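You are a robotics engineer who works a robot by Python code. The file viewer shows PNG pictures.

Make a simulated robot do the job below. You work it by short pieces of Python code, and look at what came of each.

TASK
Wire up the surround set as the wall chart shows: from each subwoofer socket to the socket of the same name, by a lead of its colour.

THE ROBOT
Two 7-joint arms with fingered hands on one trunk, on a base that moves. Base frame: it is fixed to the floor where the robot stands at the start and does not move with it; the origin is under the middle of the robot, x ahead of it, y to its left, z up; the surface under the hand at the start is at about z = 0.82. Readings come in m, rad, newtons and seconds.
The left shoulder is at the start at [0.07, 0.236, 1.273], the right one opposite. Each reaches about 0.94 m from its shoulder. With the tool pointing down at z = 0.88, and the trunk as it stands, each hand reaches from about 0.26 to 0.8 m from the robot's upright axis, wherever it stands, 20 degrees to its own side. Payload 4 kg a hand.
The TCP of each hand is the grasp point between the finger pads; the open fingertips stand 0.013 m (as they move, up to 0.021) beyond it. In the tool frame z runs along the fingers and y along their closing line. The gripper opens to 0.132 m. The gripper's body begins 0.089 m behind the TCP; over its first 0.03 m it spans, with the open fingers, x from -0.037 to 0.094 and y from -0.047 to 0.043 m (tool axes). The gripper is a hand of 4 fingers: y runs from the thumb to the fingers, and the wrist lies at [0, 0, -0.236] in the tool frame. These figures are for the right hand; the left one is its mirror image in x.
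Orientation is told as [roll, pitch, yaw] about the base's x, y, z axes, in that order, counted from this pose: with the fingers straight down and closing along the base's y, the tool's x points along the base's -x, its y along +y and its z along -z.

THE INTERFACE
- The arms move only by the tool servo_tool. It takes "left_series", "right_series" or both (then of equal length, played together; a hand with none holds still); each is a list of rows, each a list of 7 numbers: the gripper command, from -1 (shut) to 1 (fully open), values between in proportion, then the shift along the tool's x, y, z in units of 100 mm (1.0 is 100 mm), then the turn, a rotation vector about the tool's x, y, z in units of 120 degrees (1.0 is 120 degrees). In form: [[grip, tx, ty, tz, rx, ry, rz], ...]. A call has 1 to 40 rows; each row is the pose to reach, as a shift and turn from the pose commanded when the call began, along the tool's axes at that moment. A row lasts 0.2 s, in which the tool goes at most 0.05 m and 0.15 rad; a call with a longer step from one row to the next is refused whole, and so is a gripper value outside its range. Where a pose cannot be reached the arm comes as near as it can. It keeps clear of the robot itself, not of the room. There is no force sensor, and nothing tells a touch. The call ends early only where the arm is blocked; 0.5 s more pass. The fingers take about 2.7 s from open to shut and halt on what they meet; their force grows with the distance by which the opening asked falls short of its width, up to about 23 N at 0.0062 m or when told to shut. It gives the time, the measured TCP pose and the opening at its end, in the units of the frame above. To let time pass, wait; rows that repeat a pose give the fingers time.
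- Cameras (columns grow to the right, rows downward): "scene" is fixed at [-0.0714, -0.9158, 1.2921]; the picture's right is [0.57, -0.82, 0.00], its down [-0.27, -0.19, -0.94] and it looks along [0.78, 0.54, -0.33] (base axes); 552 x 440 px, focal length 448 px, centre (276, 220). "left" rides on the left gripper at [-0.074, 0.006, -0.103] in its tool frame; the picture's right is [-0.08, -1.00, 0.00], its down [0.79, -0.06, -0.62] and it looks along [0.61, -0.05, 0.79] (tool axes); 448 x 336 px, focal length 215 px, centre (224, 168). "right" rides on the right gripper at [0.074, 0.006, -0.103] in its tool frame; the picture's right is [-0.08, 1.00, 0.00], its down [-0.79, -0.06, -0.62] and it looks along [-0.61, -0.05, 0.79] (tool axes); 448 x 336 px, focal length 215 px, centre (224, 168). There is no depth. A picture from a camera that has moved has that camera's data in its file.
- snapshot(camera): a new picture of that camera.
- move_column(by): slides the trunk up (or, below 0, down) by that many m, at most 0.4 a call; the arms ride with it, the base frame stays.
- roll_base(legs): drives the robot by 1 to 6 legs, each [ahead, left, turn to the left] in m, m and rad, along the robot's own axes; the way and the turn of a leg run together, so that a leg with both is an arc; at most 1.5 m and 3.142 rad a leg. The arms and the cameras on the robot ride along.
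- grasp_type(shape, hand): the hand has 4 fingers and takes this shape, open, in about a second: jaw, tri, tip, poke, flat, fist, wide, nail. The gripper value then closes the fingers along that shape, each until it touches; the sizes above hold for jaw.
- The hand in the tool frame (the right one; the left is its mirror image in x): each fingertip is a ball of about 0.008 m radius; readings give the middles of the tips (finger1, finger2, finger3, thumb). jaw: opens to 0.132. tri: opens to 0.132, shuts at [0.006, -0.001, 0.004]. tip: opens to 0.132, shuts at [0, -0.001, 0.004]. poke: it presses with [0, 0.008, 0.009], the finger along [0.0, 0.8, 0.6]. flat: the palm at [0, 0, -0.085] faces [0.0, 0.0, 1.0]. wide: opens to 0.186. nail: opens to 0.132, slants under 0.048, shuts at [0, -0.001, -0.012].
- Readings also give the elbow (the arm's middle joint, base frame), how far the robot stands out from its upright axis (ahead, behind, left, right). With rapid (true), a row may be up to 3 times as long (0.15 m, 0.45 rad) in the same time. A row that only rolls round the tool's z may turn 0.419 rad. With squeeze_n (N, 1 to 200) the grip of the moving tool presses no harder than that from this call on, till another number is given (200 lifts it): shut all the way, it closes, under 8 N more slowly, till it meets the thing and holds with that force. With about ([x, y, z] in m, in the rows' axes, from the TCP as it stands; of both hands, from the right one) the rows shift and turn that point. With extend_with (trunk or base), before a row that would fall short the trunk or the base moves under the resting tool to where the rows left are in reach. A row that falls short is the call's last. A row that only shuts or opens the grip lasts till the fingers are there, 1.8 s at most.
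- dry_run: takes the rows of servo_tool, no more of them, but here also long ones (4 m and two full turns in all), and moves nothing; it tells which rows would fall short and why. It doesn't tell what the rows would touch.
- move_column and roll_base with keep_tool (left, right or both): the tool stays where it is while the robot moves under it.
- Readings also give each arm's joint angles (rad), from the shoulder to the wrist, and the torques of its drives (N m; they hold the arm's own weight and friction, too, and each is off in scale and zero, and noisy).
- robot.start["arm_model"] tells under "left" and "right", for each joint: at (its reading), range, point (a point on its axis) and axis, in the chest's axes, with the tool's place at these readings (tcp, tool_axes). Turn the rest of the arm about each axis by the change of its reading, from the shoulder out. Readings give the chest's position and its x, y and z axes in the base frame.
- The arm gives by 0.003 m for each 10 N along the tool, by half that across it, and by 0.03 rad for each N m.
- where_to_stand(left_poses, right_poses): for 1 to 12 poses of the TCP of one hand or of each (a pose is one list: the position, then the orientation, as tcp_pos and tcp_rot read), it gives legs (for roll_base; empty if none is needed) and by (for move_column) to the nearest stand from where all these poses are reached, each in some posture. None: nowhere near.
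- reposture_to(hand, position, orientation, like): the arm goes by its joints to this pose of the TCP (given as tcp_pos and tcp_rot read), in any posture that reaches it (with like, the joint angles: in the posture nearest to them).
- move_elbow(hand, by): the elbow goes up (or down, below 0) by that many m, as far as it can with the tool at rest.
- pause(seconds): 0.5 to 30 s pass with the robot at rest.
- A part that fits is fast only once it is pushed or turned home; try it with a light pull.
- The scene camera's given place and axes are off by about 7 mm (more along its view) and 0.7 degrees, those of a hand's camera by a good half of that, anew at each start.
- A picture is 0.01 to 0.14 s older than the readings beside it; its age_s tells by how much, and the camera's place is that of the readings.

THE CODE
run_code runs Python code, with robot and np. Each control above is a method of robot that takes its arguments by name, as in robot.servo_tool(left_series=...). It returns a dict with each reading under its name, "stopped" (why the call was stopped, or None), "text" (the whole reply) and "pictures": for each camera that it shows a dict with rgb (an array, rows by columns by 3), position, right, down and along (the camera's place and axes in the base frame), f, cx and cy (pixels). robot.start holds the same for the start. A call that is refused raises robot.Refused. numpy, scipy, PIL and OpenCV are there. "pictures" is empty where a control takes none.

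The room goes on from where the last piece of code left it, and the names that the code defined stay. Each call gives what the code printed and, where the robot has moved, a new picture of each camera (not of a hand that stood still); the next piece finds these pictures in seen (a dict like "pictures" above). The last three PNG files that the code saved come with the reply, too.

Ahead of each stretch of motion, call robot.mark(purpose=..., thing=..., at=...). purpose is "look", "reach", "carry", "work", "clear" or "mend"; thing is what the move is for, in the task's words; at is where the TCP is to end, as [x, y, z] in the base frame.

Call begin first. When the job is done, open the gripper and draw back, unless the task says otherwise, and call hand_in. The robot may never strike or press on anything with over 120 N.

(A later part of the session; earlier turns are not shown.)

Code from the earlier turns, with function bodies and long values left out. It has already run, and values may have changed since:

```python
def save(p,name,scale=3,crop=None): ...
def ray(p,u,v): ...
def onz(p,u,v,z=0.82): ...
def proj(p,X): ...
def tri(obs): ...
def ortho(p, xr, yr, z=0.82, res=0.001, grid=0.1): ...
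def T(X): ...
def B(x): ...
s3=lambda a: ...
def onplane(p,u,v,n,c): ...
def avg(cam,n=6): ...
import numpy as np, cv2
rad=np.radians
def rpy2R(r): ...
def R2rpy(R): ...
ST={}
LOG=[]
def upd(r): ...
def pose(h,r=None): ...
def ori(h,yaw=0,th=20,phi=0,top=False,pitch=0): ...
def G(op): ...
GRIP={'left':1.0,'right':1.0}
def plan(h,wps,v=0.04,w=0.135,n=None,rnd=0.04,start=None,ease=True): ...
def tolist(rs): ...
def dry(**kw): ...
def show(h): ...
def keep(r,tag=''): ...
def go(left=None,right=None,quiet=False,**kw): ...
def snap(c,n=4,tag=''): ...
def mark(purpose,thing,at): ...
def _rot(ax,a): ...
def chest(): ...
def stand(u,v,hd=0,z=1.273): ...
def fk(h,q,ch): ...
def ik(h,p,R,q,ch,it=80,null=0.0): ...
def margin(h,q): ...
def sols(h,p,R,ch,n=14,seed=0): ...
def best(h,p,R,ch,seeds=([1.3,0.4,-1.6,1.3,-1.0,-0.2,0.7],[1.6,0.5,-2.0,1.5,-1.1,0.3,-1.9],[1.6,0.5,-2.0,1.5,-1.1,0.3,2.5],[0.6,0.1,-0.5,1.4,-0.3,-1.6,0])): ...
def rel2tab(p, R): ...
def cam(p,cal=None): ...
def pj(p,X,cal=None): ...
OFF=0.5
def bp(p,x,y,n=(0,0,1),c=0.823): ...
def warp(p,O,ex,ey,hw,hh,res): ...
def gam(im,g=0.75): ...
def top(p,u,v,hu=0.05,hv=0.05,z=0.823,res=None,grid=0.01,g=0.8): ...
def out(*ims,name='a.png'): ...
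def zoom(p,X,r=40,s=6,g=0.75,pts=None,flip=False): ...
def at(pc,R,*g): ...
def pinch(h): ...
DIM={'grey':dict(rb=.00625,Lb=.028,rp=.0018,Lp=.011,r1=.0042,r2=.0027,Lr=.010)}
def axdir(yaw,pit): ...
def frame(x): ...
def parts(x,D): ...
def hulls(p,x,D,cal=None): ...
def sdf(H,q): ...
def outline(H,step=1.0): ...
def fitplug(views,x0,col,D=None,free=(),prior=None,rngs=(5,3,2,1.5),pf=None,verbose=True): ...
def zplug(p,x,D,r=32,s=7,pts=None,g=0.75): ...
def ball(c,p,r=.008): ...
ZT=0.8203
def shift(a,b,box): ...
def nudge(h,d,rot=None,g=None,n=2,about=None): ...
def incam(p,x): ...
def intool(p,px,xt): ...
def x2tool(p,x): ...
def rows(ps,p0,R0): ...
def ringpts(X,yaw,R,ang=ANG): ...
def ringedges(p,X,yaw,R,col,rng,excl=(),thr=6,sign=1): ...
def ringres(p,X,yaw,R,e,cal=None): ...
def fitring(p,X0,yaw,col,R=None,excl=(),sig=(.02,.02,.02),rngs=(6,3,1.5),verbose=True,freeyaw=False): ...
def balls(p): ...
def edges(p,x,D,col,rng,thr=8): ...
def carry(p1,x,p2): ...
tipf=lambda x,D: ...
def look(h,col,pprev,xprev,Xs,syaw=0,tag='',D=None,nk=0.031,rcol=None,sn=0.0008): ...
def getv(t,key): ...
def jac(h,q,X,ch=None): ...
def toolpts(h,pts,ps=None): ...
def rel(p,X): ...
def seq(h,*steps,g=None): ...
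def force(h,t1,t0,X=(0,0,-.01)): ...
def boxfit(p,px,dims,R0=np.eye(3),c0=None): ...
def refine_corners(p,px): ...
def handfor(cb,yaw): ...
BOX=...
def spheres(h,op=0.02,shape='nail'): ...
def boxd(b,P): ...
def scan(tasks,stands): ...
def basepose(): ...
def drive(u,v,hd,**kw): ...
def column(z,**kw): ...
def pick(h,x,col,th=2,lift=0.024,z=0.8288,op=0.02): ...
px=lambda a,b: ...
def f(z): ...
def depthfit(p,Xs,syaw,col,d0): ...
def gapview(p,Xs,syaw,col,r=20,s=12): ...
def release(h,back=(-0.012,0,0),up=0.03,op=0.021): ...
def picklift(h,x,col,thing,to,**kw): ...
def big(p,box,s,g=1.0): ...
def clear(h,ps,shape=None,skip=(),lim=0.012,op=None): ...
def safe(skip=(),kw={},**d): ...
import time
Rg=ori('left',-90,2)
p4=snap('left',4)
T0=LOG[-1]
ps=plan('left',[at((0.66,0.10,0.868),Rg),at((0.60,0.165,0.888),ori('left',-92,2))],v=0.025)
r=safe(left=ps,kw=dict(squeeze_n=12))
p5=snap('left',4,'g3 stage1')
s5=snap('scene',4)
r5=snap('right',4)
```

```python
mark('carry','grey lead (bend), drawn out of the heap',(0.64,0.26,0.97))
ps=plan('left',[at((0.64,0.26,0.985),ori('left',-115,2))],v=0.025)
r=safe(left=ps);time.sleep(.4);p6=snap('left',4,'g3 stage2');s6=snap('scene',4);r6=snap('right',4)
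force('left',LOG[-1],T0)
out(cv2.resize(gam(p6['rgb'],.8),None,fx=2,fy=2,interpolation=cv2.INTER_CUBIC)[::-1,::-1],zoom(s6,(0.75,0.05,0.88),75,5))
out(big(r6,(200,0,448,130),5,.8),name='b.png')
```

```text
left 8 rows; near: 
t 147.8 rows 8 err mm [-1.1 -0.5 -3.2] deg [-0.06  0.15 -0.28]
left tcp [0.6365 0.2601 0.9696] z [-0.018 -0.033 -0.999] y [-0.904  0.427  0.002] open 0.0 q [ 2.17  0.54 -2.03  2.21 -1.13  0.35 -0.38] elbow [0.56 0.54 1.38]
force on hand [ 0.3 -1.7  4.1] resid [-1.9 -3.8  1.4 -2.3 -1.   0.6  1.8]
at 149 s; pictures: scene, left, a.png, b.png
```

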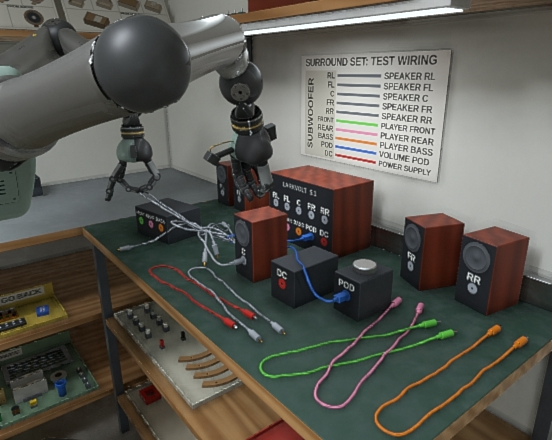

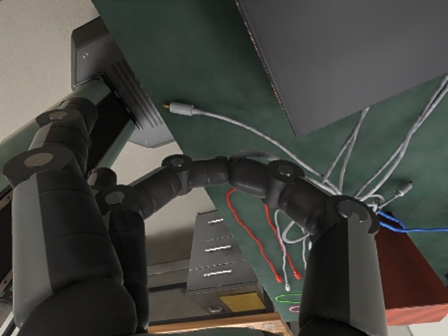

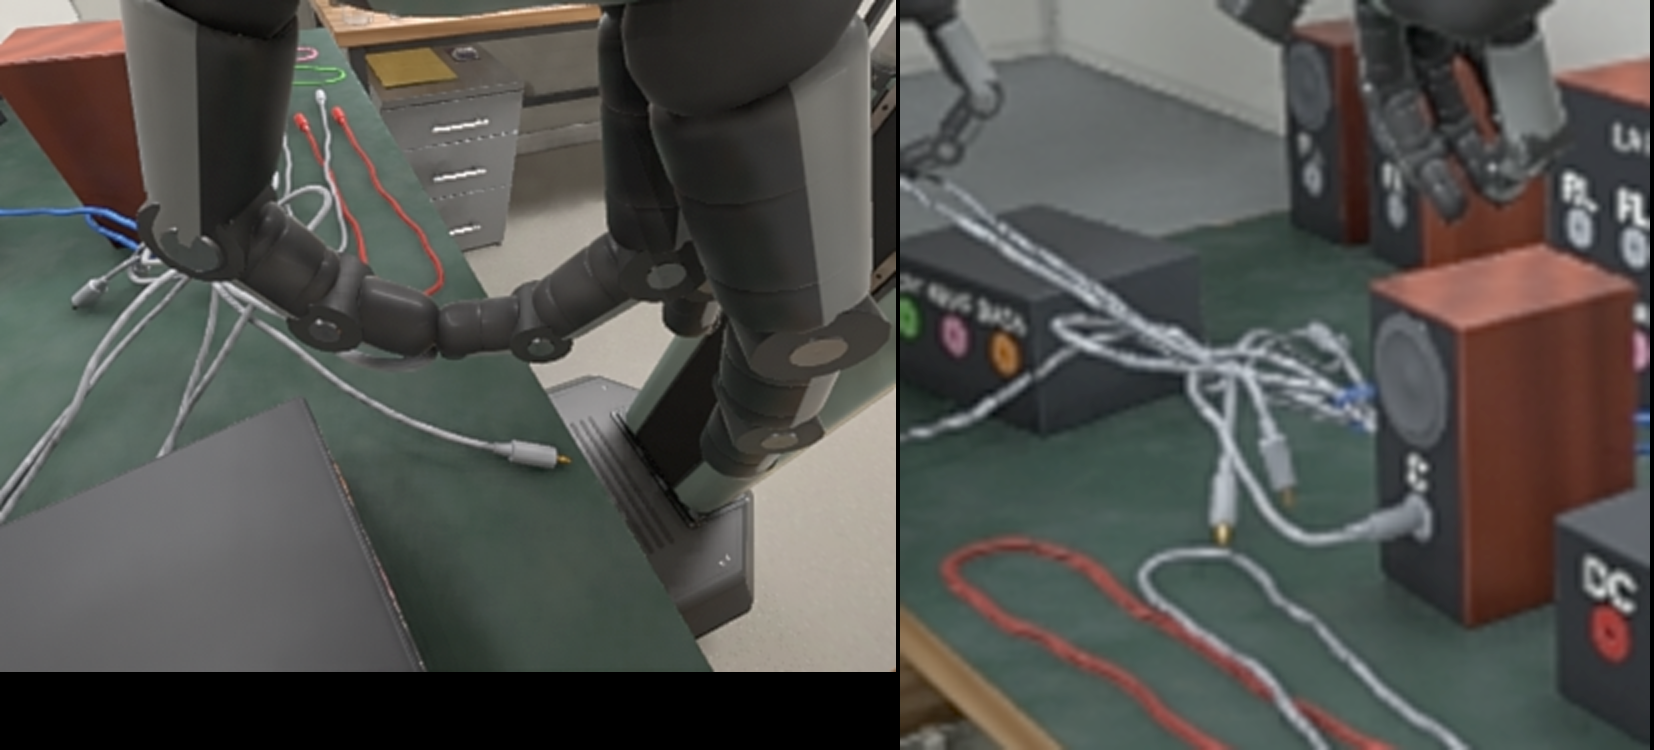

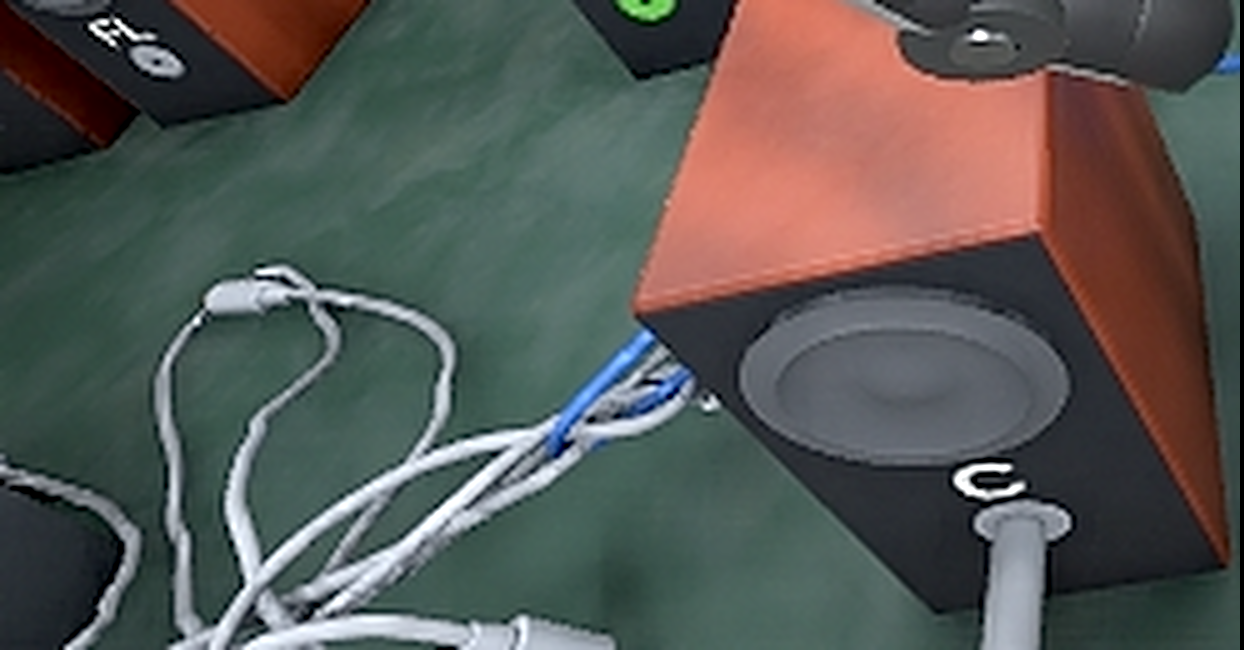

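```python
mark('carry','grey lead (bend), drawn out of the heap',(0.66,0.36,0.97))
ps=plan('left',[at((0.665,0.36,0.99),ori('left',-125,2))],v=0.022)
r=safe(left=ps);time.sleep(.4);p7=snap('left',4,'g3 stage3');s7=snap('scene',4);r7=snap('right',4)
force('left',LOG[-1],LOG[-2])
out(cv2.resize(gam(p7['rgb'],.8),None,fx=2,fy=2,interpolation=cv2.INTER_CUBIC)[::-1,::-1],zoom(s7,(0.76,0.0,0.88),95,4))
out(big(r7,(200,0,448,130),5,.8),name='b.png')
```

```text
left 7 rows; near: 
t 151.1 rows 7 err mm [ 2.1 -5.5 -0.3] deg [-0.5  -0.21  0.12]
left tcp [0.6648 0.3556 0.9775] z [-0.016 -0.037 -0.999] y [-0.82   0.572 -0.008] open 0.0 q [ 2.27  0.76 -2.19  2.17 -1.18  0.37 -0.86] elbow [0.51 0.6  1.37]
force on hand [ 2.4 -8.3 -0.6] resid [-0.9 -6.8  0.6 -1.3 -0.8  0.2 -0.2]
at 152 s; pictures: scene, left, a.png, b.png
```

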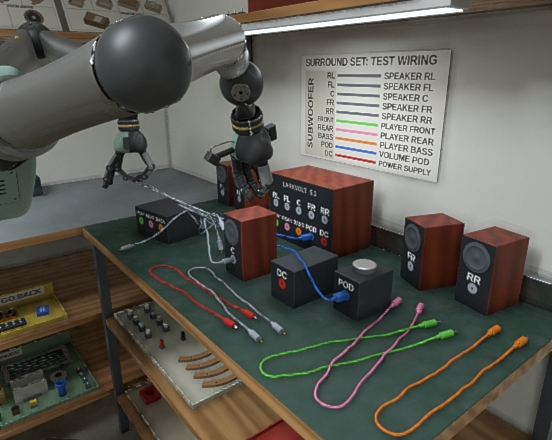

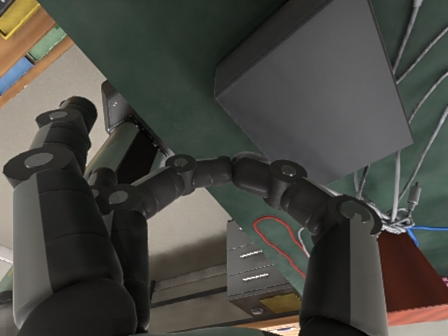

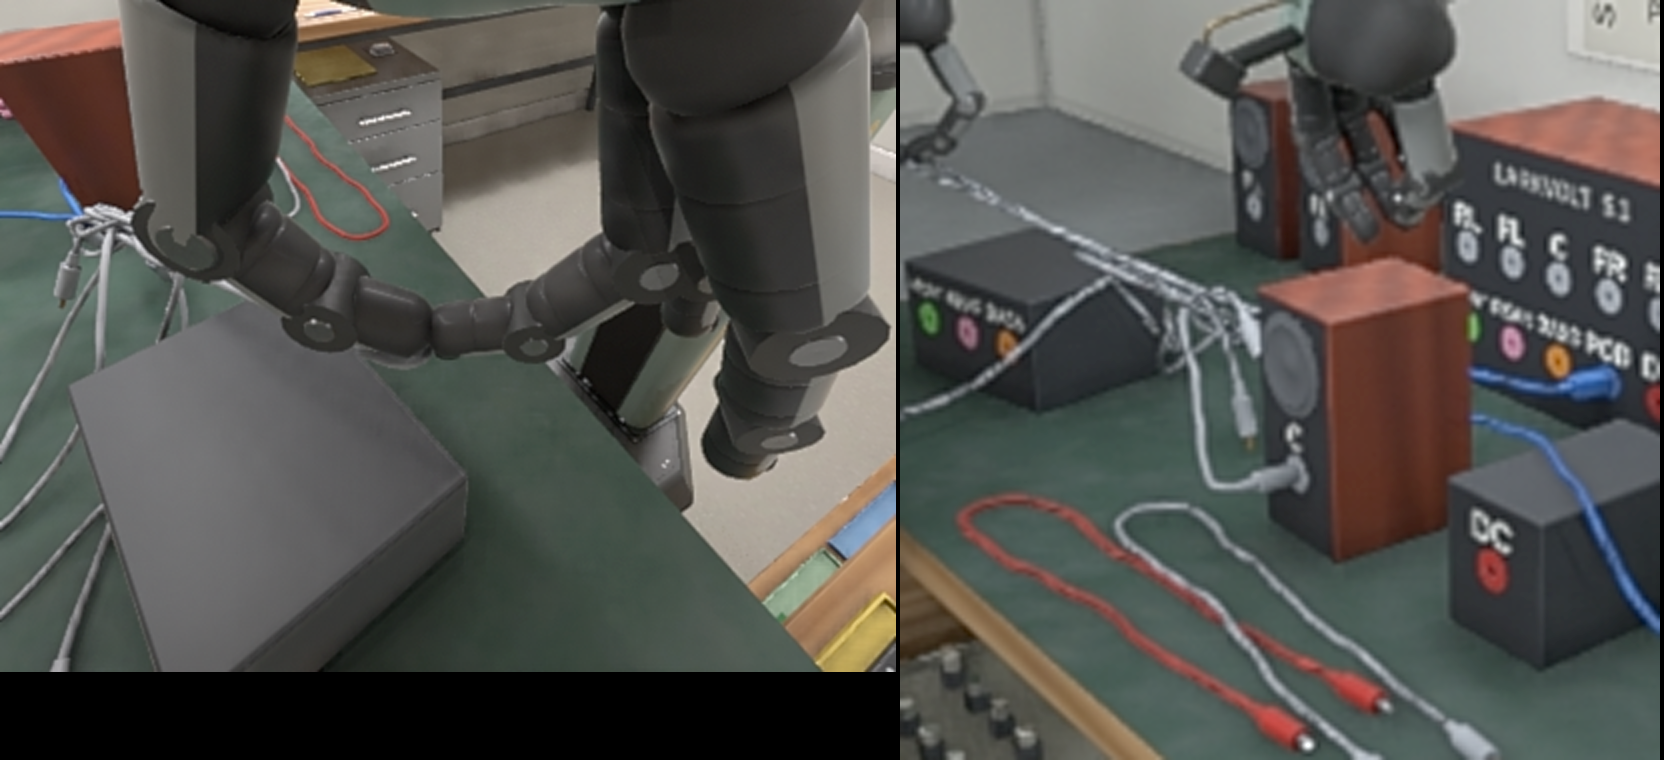

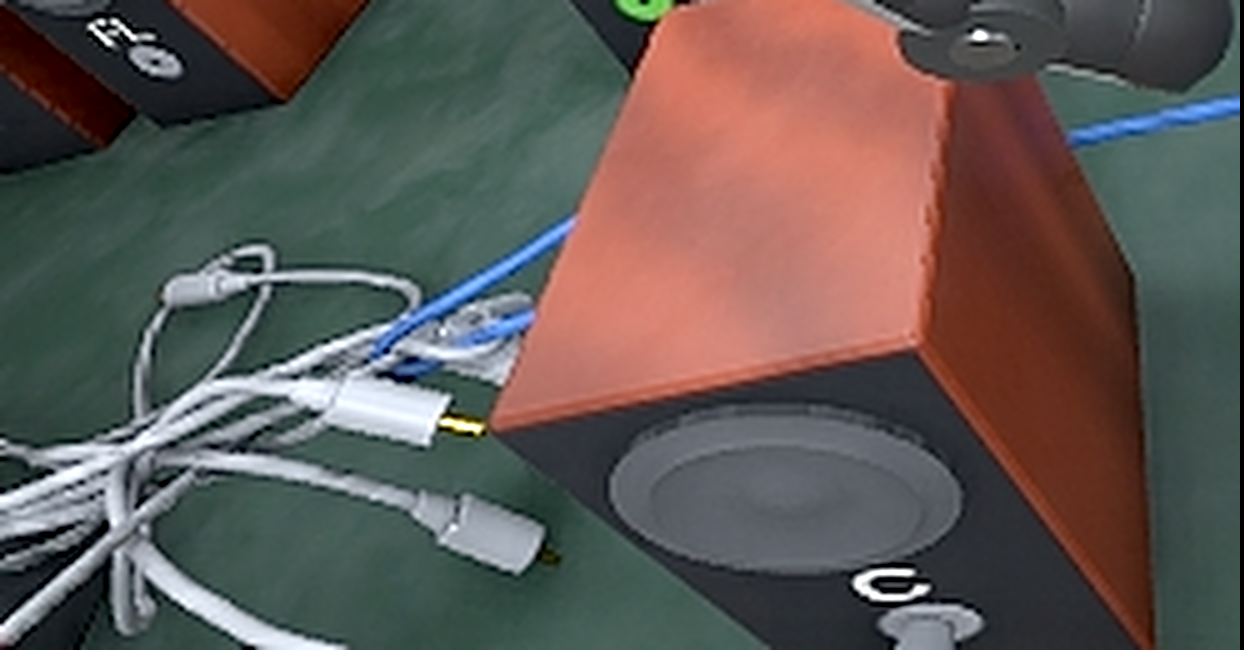

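```python
out(zoom(p7,(355+30,222),50,9,flip=True),zoom(s7,(0.76,0.06,0.92),32,14))
out(cv2.resize(gam(r7['rgb'],.8),None,fx=2,fy=2,interpolation=cv2.INTER_CUBIC)[::-1,::-1],cv2.resize(gam(r6['rgb'],.8),None,fx=2,fy=2,interpolation=cv2.INTER_CUBIC)[::-1,::-1],name='b.png')
out(zoom(r7,(395,65),55,9,flip=True),zoom(p6,(370,215),55,9,flip=True),name='c.png')
```

```text
at 152 s; pictures: a.png, b.png, c.png
```

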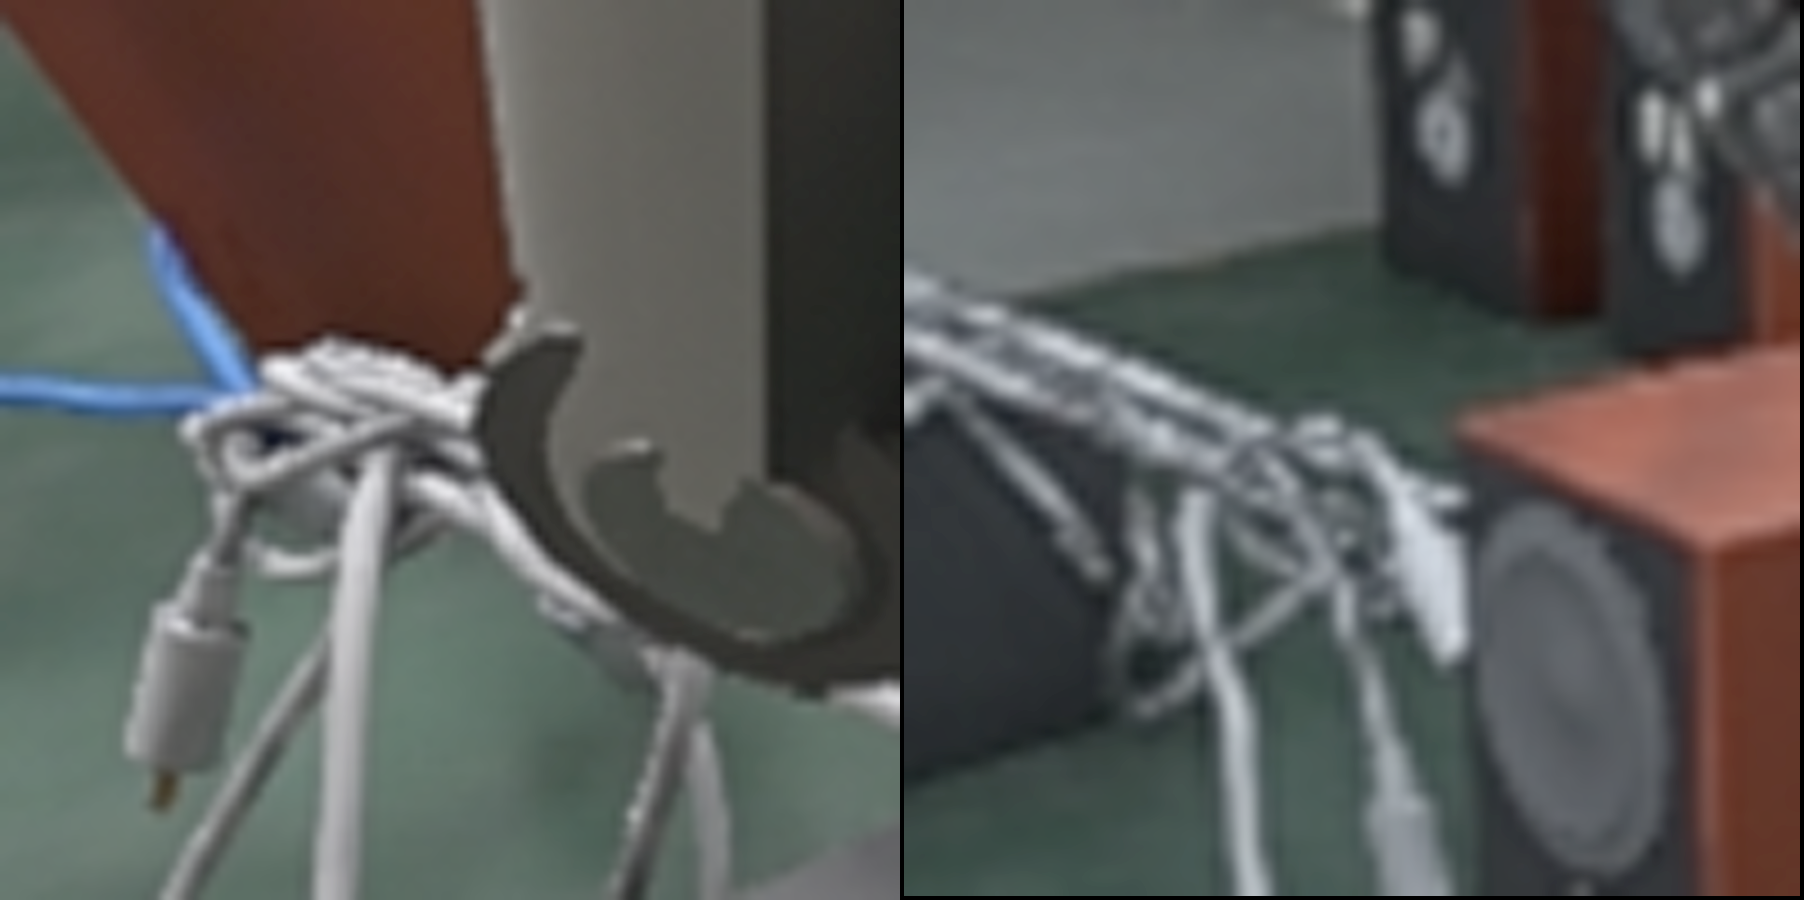

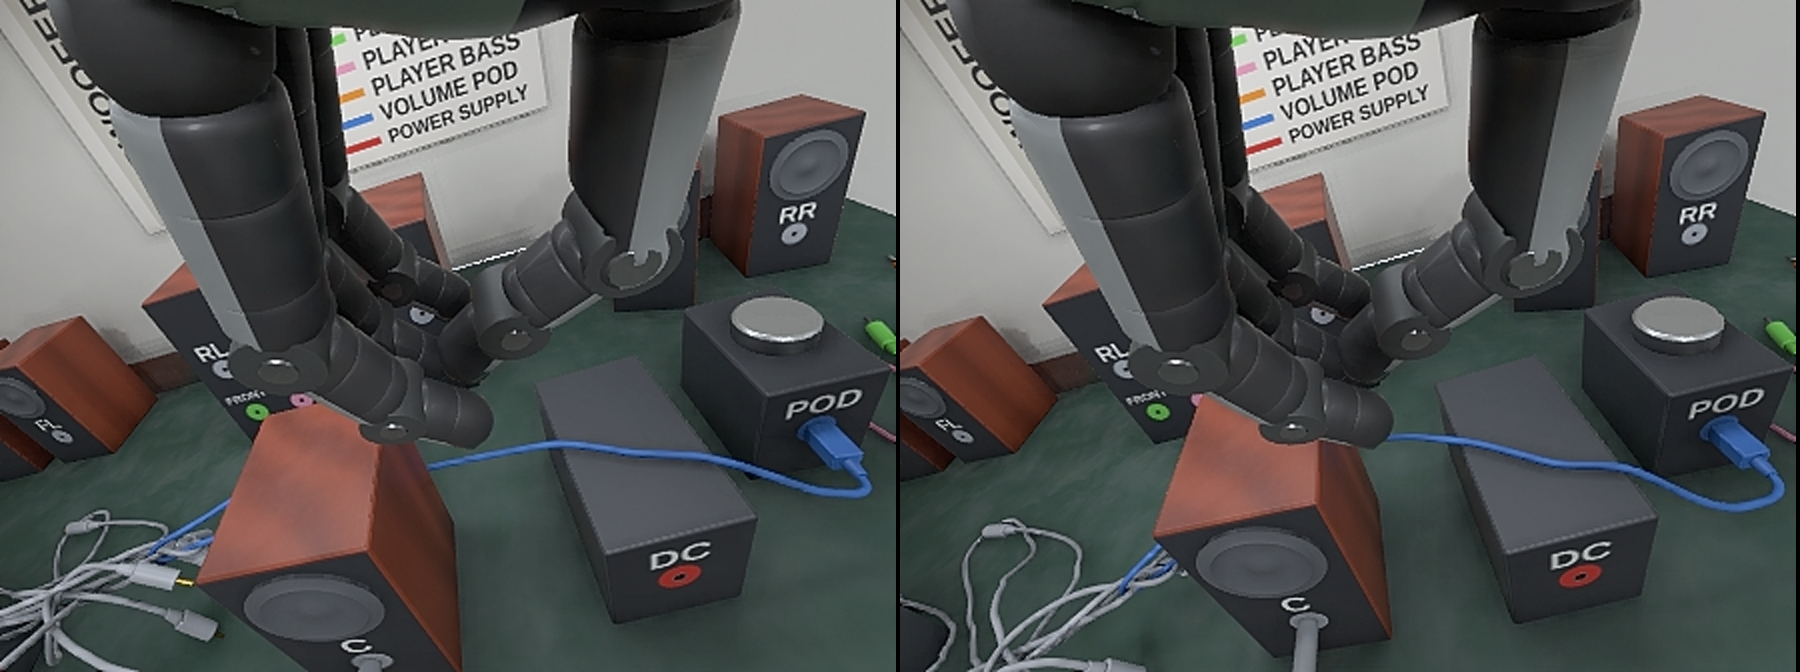

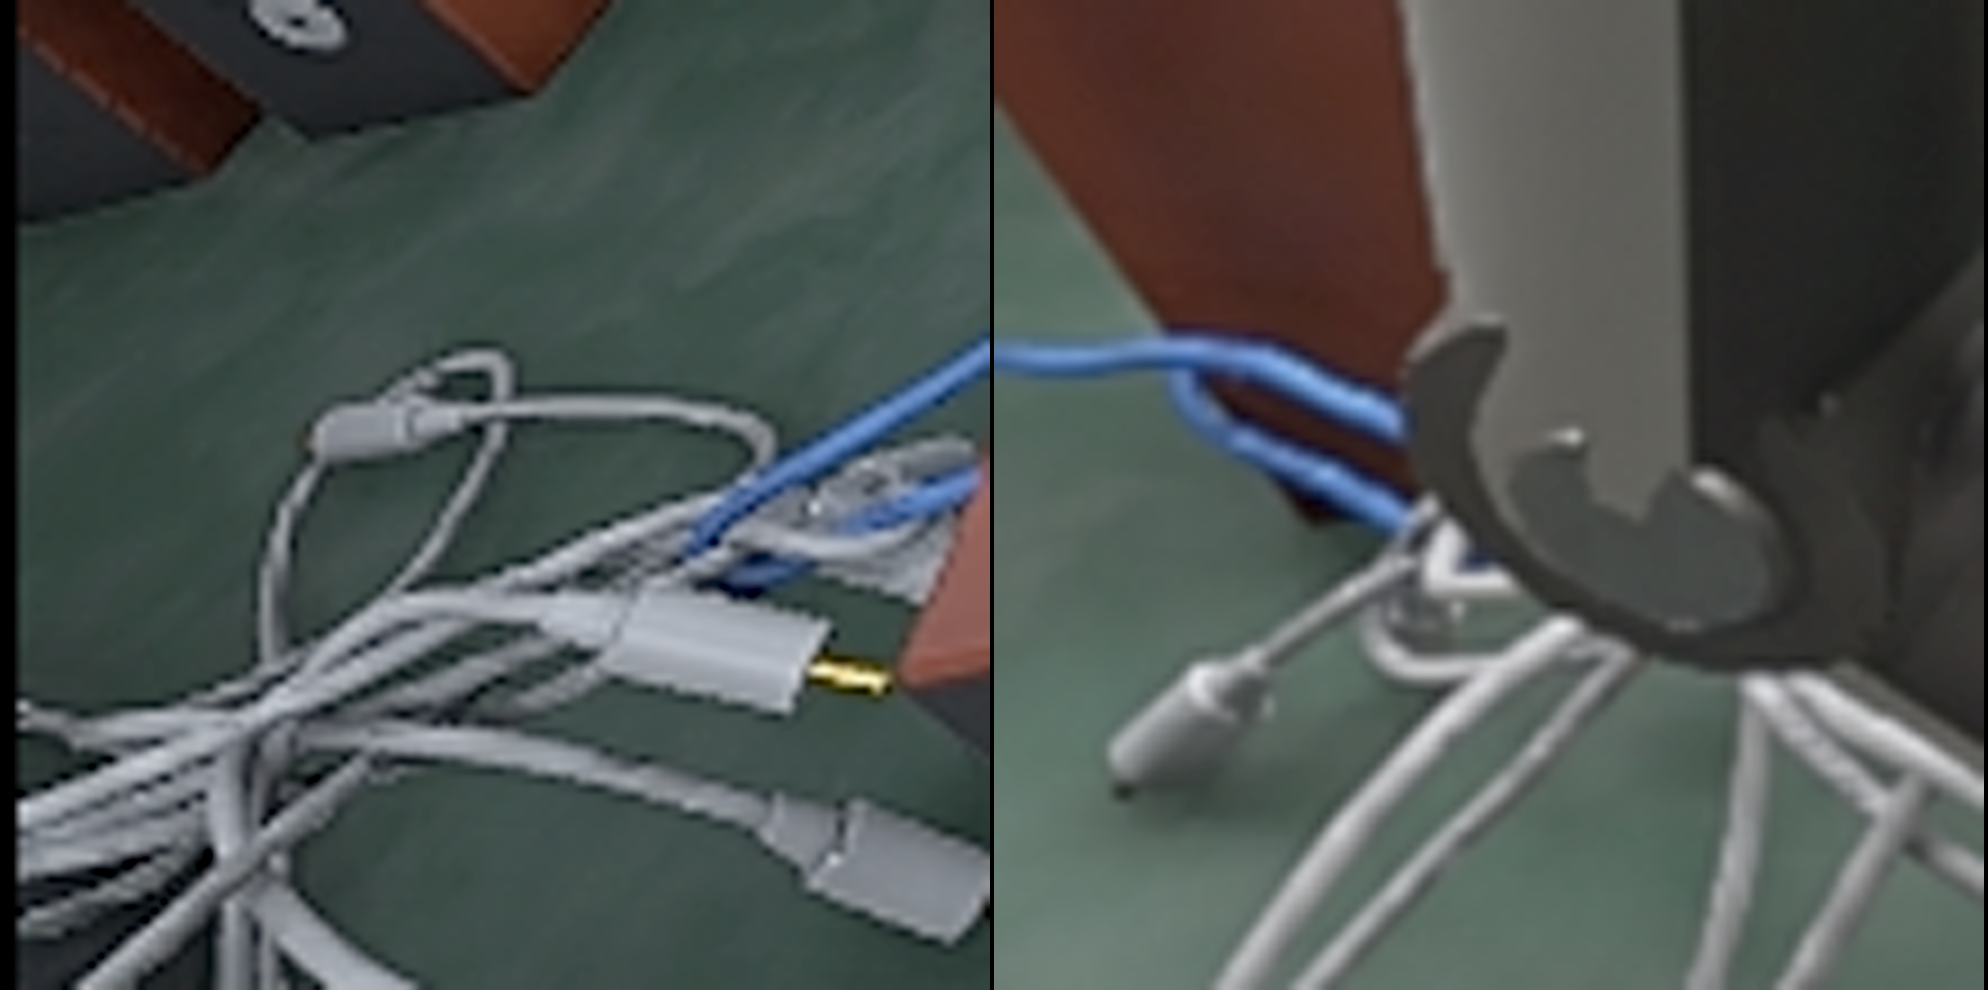

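```python
def ray(p,x,y):
    o,M=cam(p);d=M@np.array([(x-p['cx']+OFF)/p['f'],(y-p['cy']+OFF)/p['f'],1]);return o,d/np.linalg.norm(d)
def tri(*obs):
    A=np.zeros((3,3));b=np.zeros(3)
    for p,x,y in obs:
        o,d=ray(p,x,y);Q=np.eye(3)-np.outer(d,d);A+=Q;b+=Q@o
    X=np.linalg.solve(A,b);print('tri',X.round(4),[np.round(pj(p,X)-[x,y],1) for p,x,y in obs]);return X
K=tri((r7,372.2,57.8),(p7,406.1,225.3))
# speaker C top corners in the right camera (flipped 2x picture)
f=lambda x,y:(447.5-x/2,335.5-y/2)
for nm,p,cs in (('now',r7,[(198,581),(369,547),(272,410)]),('before',r6,[(255,535),(417,503),(304,402)])):
    print(nm,[bp(p,*f(*c),c=ZT+0.15).round(3) for c in cs])
print(cam(r7)[0],pose('right'),ST['right_joint angles'])
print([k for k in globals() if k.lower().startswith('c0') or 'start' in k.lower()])
```

```text
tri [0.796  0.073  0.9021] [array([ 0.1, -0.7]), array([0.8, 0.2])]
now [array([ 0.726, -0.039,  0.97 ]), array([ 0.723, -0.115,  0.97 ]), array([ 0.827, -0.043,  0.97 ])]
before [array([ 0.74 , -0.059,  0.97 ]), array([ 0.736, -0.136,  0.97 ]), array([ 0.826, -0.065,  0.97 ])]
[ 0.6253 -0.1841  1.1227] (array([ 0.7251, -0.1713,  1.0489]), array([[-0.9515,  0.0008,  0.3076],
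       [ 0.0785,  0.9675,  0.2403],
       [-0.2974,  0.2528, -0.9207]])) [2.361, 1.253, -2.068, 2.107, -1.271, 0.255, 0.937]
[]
at 152 s; pictures: none, as the robot has not moved
```

```python
BOX['C']=(0.774,-0.075,0.097,0.076,0.15,-2)
mark('mend','snagged grey lead',(0.83,0.06,0.97))
r=upd(robot.grasp_type(shape='nail',hand='right'));GRIP['right']=1
psl=plan('left',[at((0.677,0.328,0.982),ori('left',-125,2))],v=0.012)
Rr=ori('right',0,0)
psr=plan('right',[at((0.78,-0.06,1.05),ori('right',0,8,0),G(0.07)),at((0.83,0.06,0.985),Rr,G(0.035))],v=0.035)
r=safe(left=psl,right=psr);time.sleep(.5);r8=snap('right',6,'knot');p8=snap('left',4,'knot');s8=snap('scene',4)
out(cv2.resize(gam(r8['rgb'],.8),None,fx=3.5,fy=3.5,interpolation=cv2.INTER_CUBIC)[::-1,::-1])
```

```text
left 4 rows; near: 
right 10 rows; near: 
t 156.1 rows 10 err mm [-1.7  6.5  0.6] deg [-0.11  0.35  0.21]
left tcp [0.673  0.3356 0.9704] z [-0.026 -0.031 -0.999] y [-0.821  0.571  0.004] open 0.0 q [ 2.22  0.68 -2.16  2.12 -1.16  0.37 -0.81] elbow [0.53 0.58 1.37]
t 156.1 rows 10 err mm [0.5 3.1 0. ] deg [-0.17 -0.    0.04]
right tcp [0.8305 0.0656 0.9728] z [ 0.    -0.003 -1.   ] y [-0.001  1.    -0.003] open 0.0363 q [ 2.01  0.18 -2.1   1.34 -1.23  0.52  1.13] elbow [ 0.61 -0.13  1.34]
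at 156 s; pictures: scene, right, left, a.png
```

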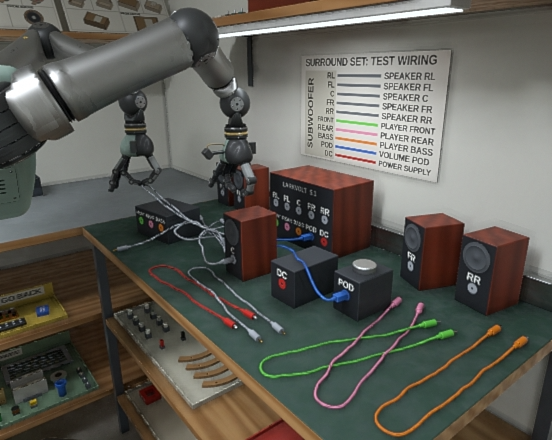

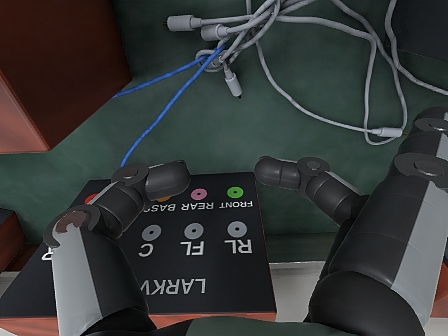

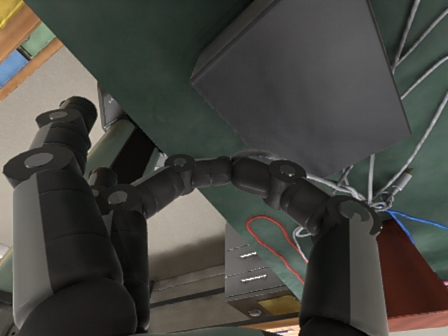

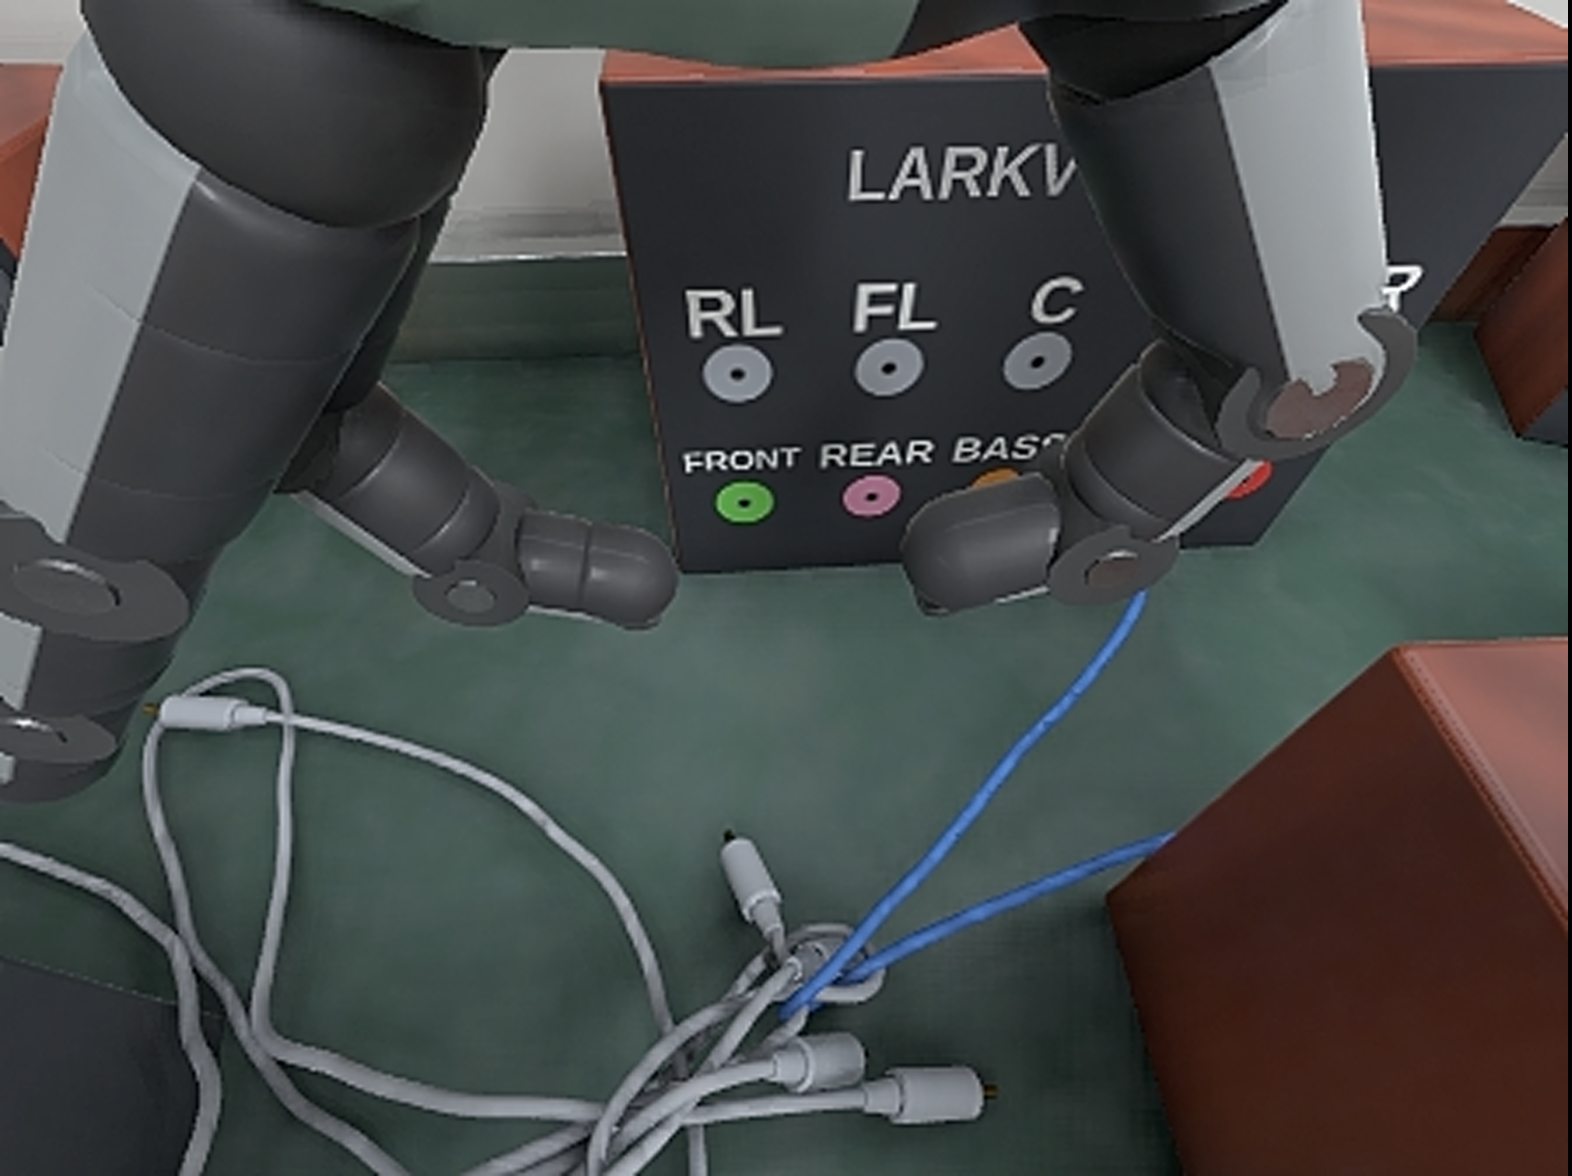

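```python
r8b=snap('right',16,'knot')
out(zoom(r8b,(228,48),48,11,flip=True,g=.9),zoom(p8,(378,205),40,9,flip=True))
out(zoom(s8,(0.76,0.08,0.90),48,11),name='b.png')
```

```text
at 156 s; pictures: a.png, b.png
```

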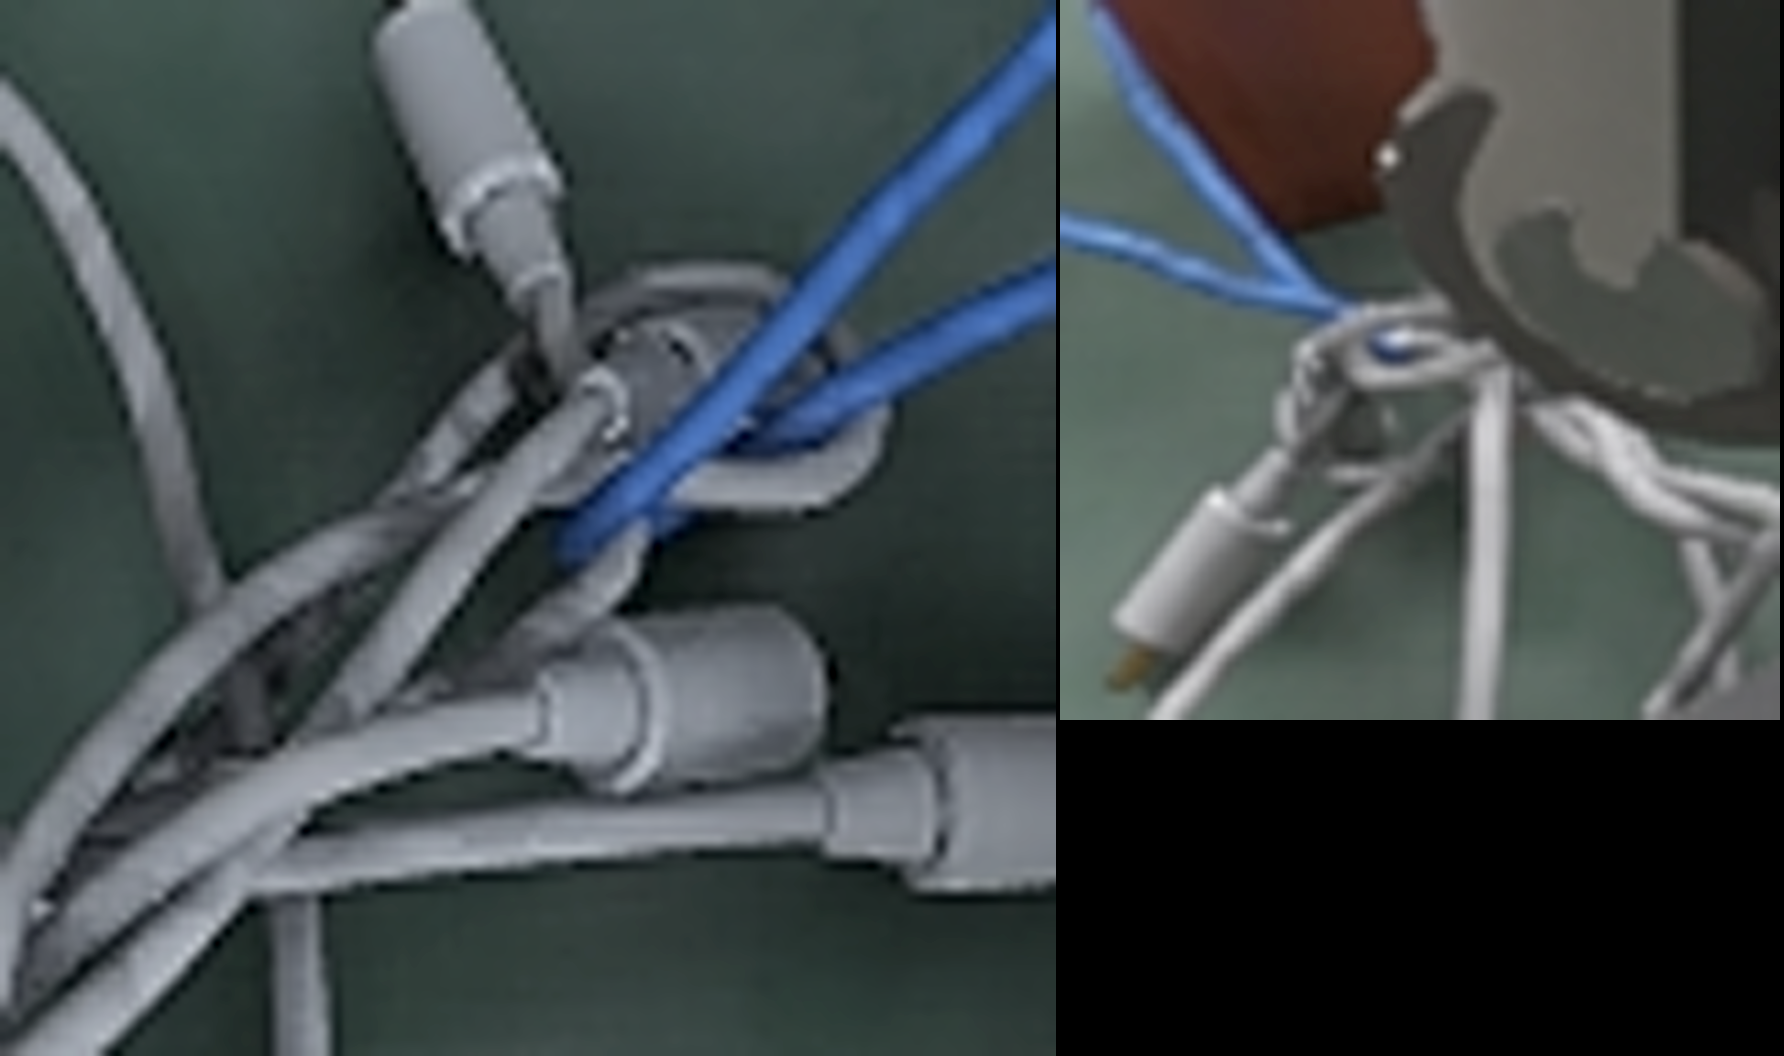

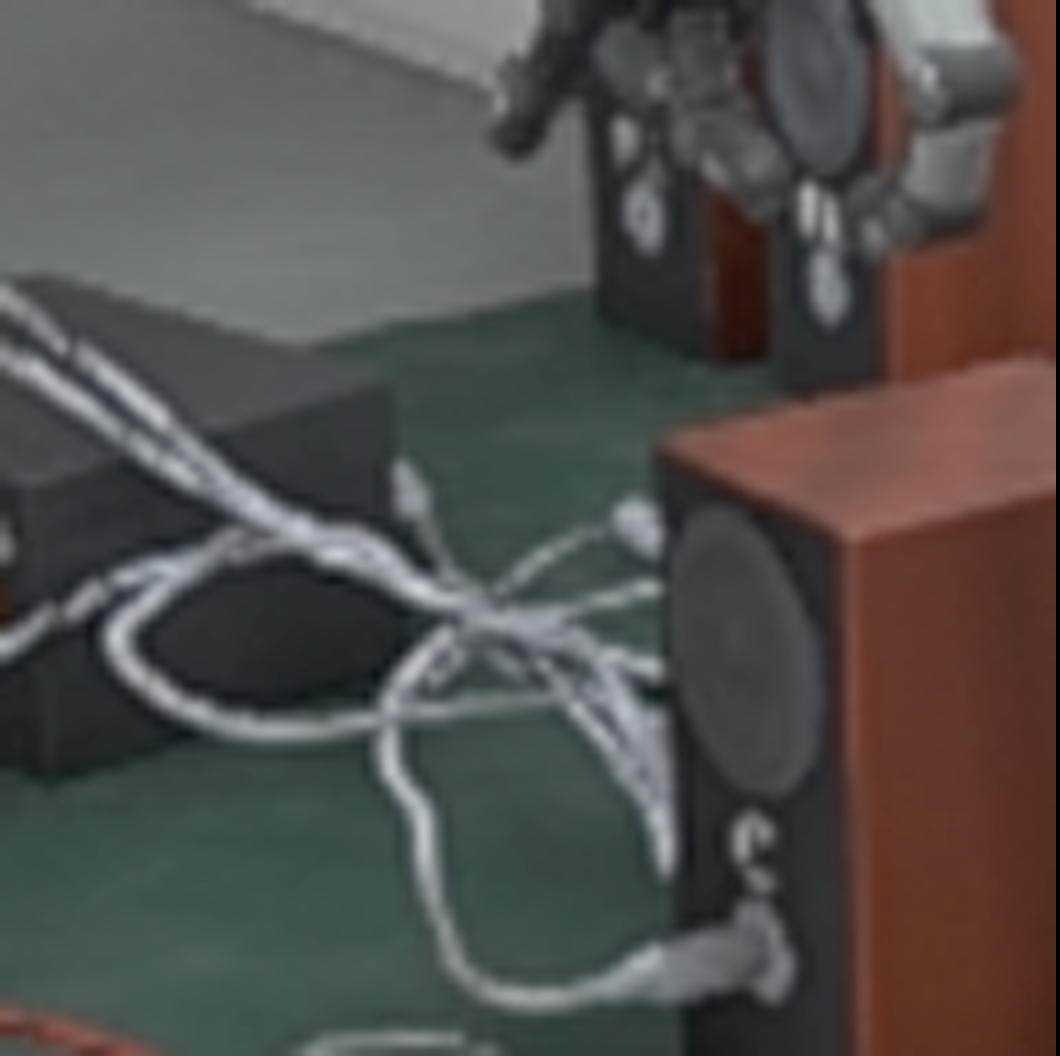

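```python
zf=lambda X,Y,c=(228,48),r=48,s=11:(c[0]+r-0.5-X/s,c[1]+r-0.5-Y/s)
ff=lambda X,Y,s=3.5:(447.5-X/s+0.5-0.5,335.5-Y/s)
def initplug(p,pf,pb,L=0.0252,dia=None,z=None,pitch=0):
    "front and back centre of the body in px"
    F=bp(p,*pf,c=z);Bk=bp(p,*pb,c=z-L*np.sin(rad(pitch)));d=F-Bk
    return np.r_[F,np.arctan2(d[1],d[0]),rad(pitch)],np.linalg.norm(d)
ims=[];XS={}
for nm,pf,pb,z,pit in (('g4lo',ff(978,1093),ff(895,1096),0.85,-15),('g4up',ff(852,1060),ff(815,1063),0.87,-50),('PL',ff(738,850),ff(762,905),0.84,-30),('g5a',ff(163,711),ff(237,714),0.83,0)):
    x0,L=initplug(r8b,pf,pb,z=z,pitch=pit);print(nm,x0.round(3),round(L,4))
    x,_=fitplug([r8b],x0,'grey',prior=[.03,.03,.03,.4,.5],rngs=(4,3,2,1.5));XS[nm]=x;ims.append(zplug(r8b,x,DIM['grey'],24,9)[::-1,::-1])
out(*ims)
out(zoom(s8,(0.76,0.08,0.90),48,11,pts=[XS[k][:3] for k in XS]),zoom(p8,(378,205),40,9,flip=True,pts=[XS[k][:3] for k in XS]),name='b.png')
```

```text
g4lo [ 0.771  0.021  0.85  -1.595 -0.262] 0.0226
plug front [0.7731 0.0184 0.8236] yaw,pitch [-89.7 -30.3] sd mm [0.19 0.77 2.65] [0.5 3.1] n [69] mad [0.1] {}
g4up [ 0.778  0.053  0.87  -1.376 -0.873] 0.0216
plug front [0.7741 0.0572 0.8955] yaw,pitch [-85.2 -58. ] sd mm [0.19 0.48 2.21] [0.8 2.2] n [64] mad [0.21] {}
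PL [ 0.84   0.079  0.84   0.313 -0.524] 0.0249
plug front [0.8468 0.0798 0.8157] yaw,pitch [ 19.6 -25.3] sd mm [1.78 0.36 4.42] [0.8 4.1] n [55] mad [0.12] {}
g5a [0.91  0.288 0.83  1.452 0.   ] 0.0277
plug front [0.92   0.2991 0.8128] yaw,pitch [83.9  2.9] sd mm [3.41 5.19 5.52] [3.3 6.4] n [55] mad [0.15] {}
at 156 s; pictures: a.png, b.png
```

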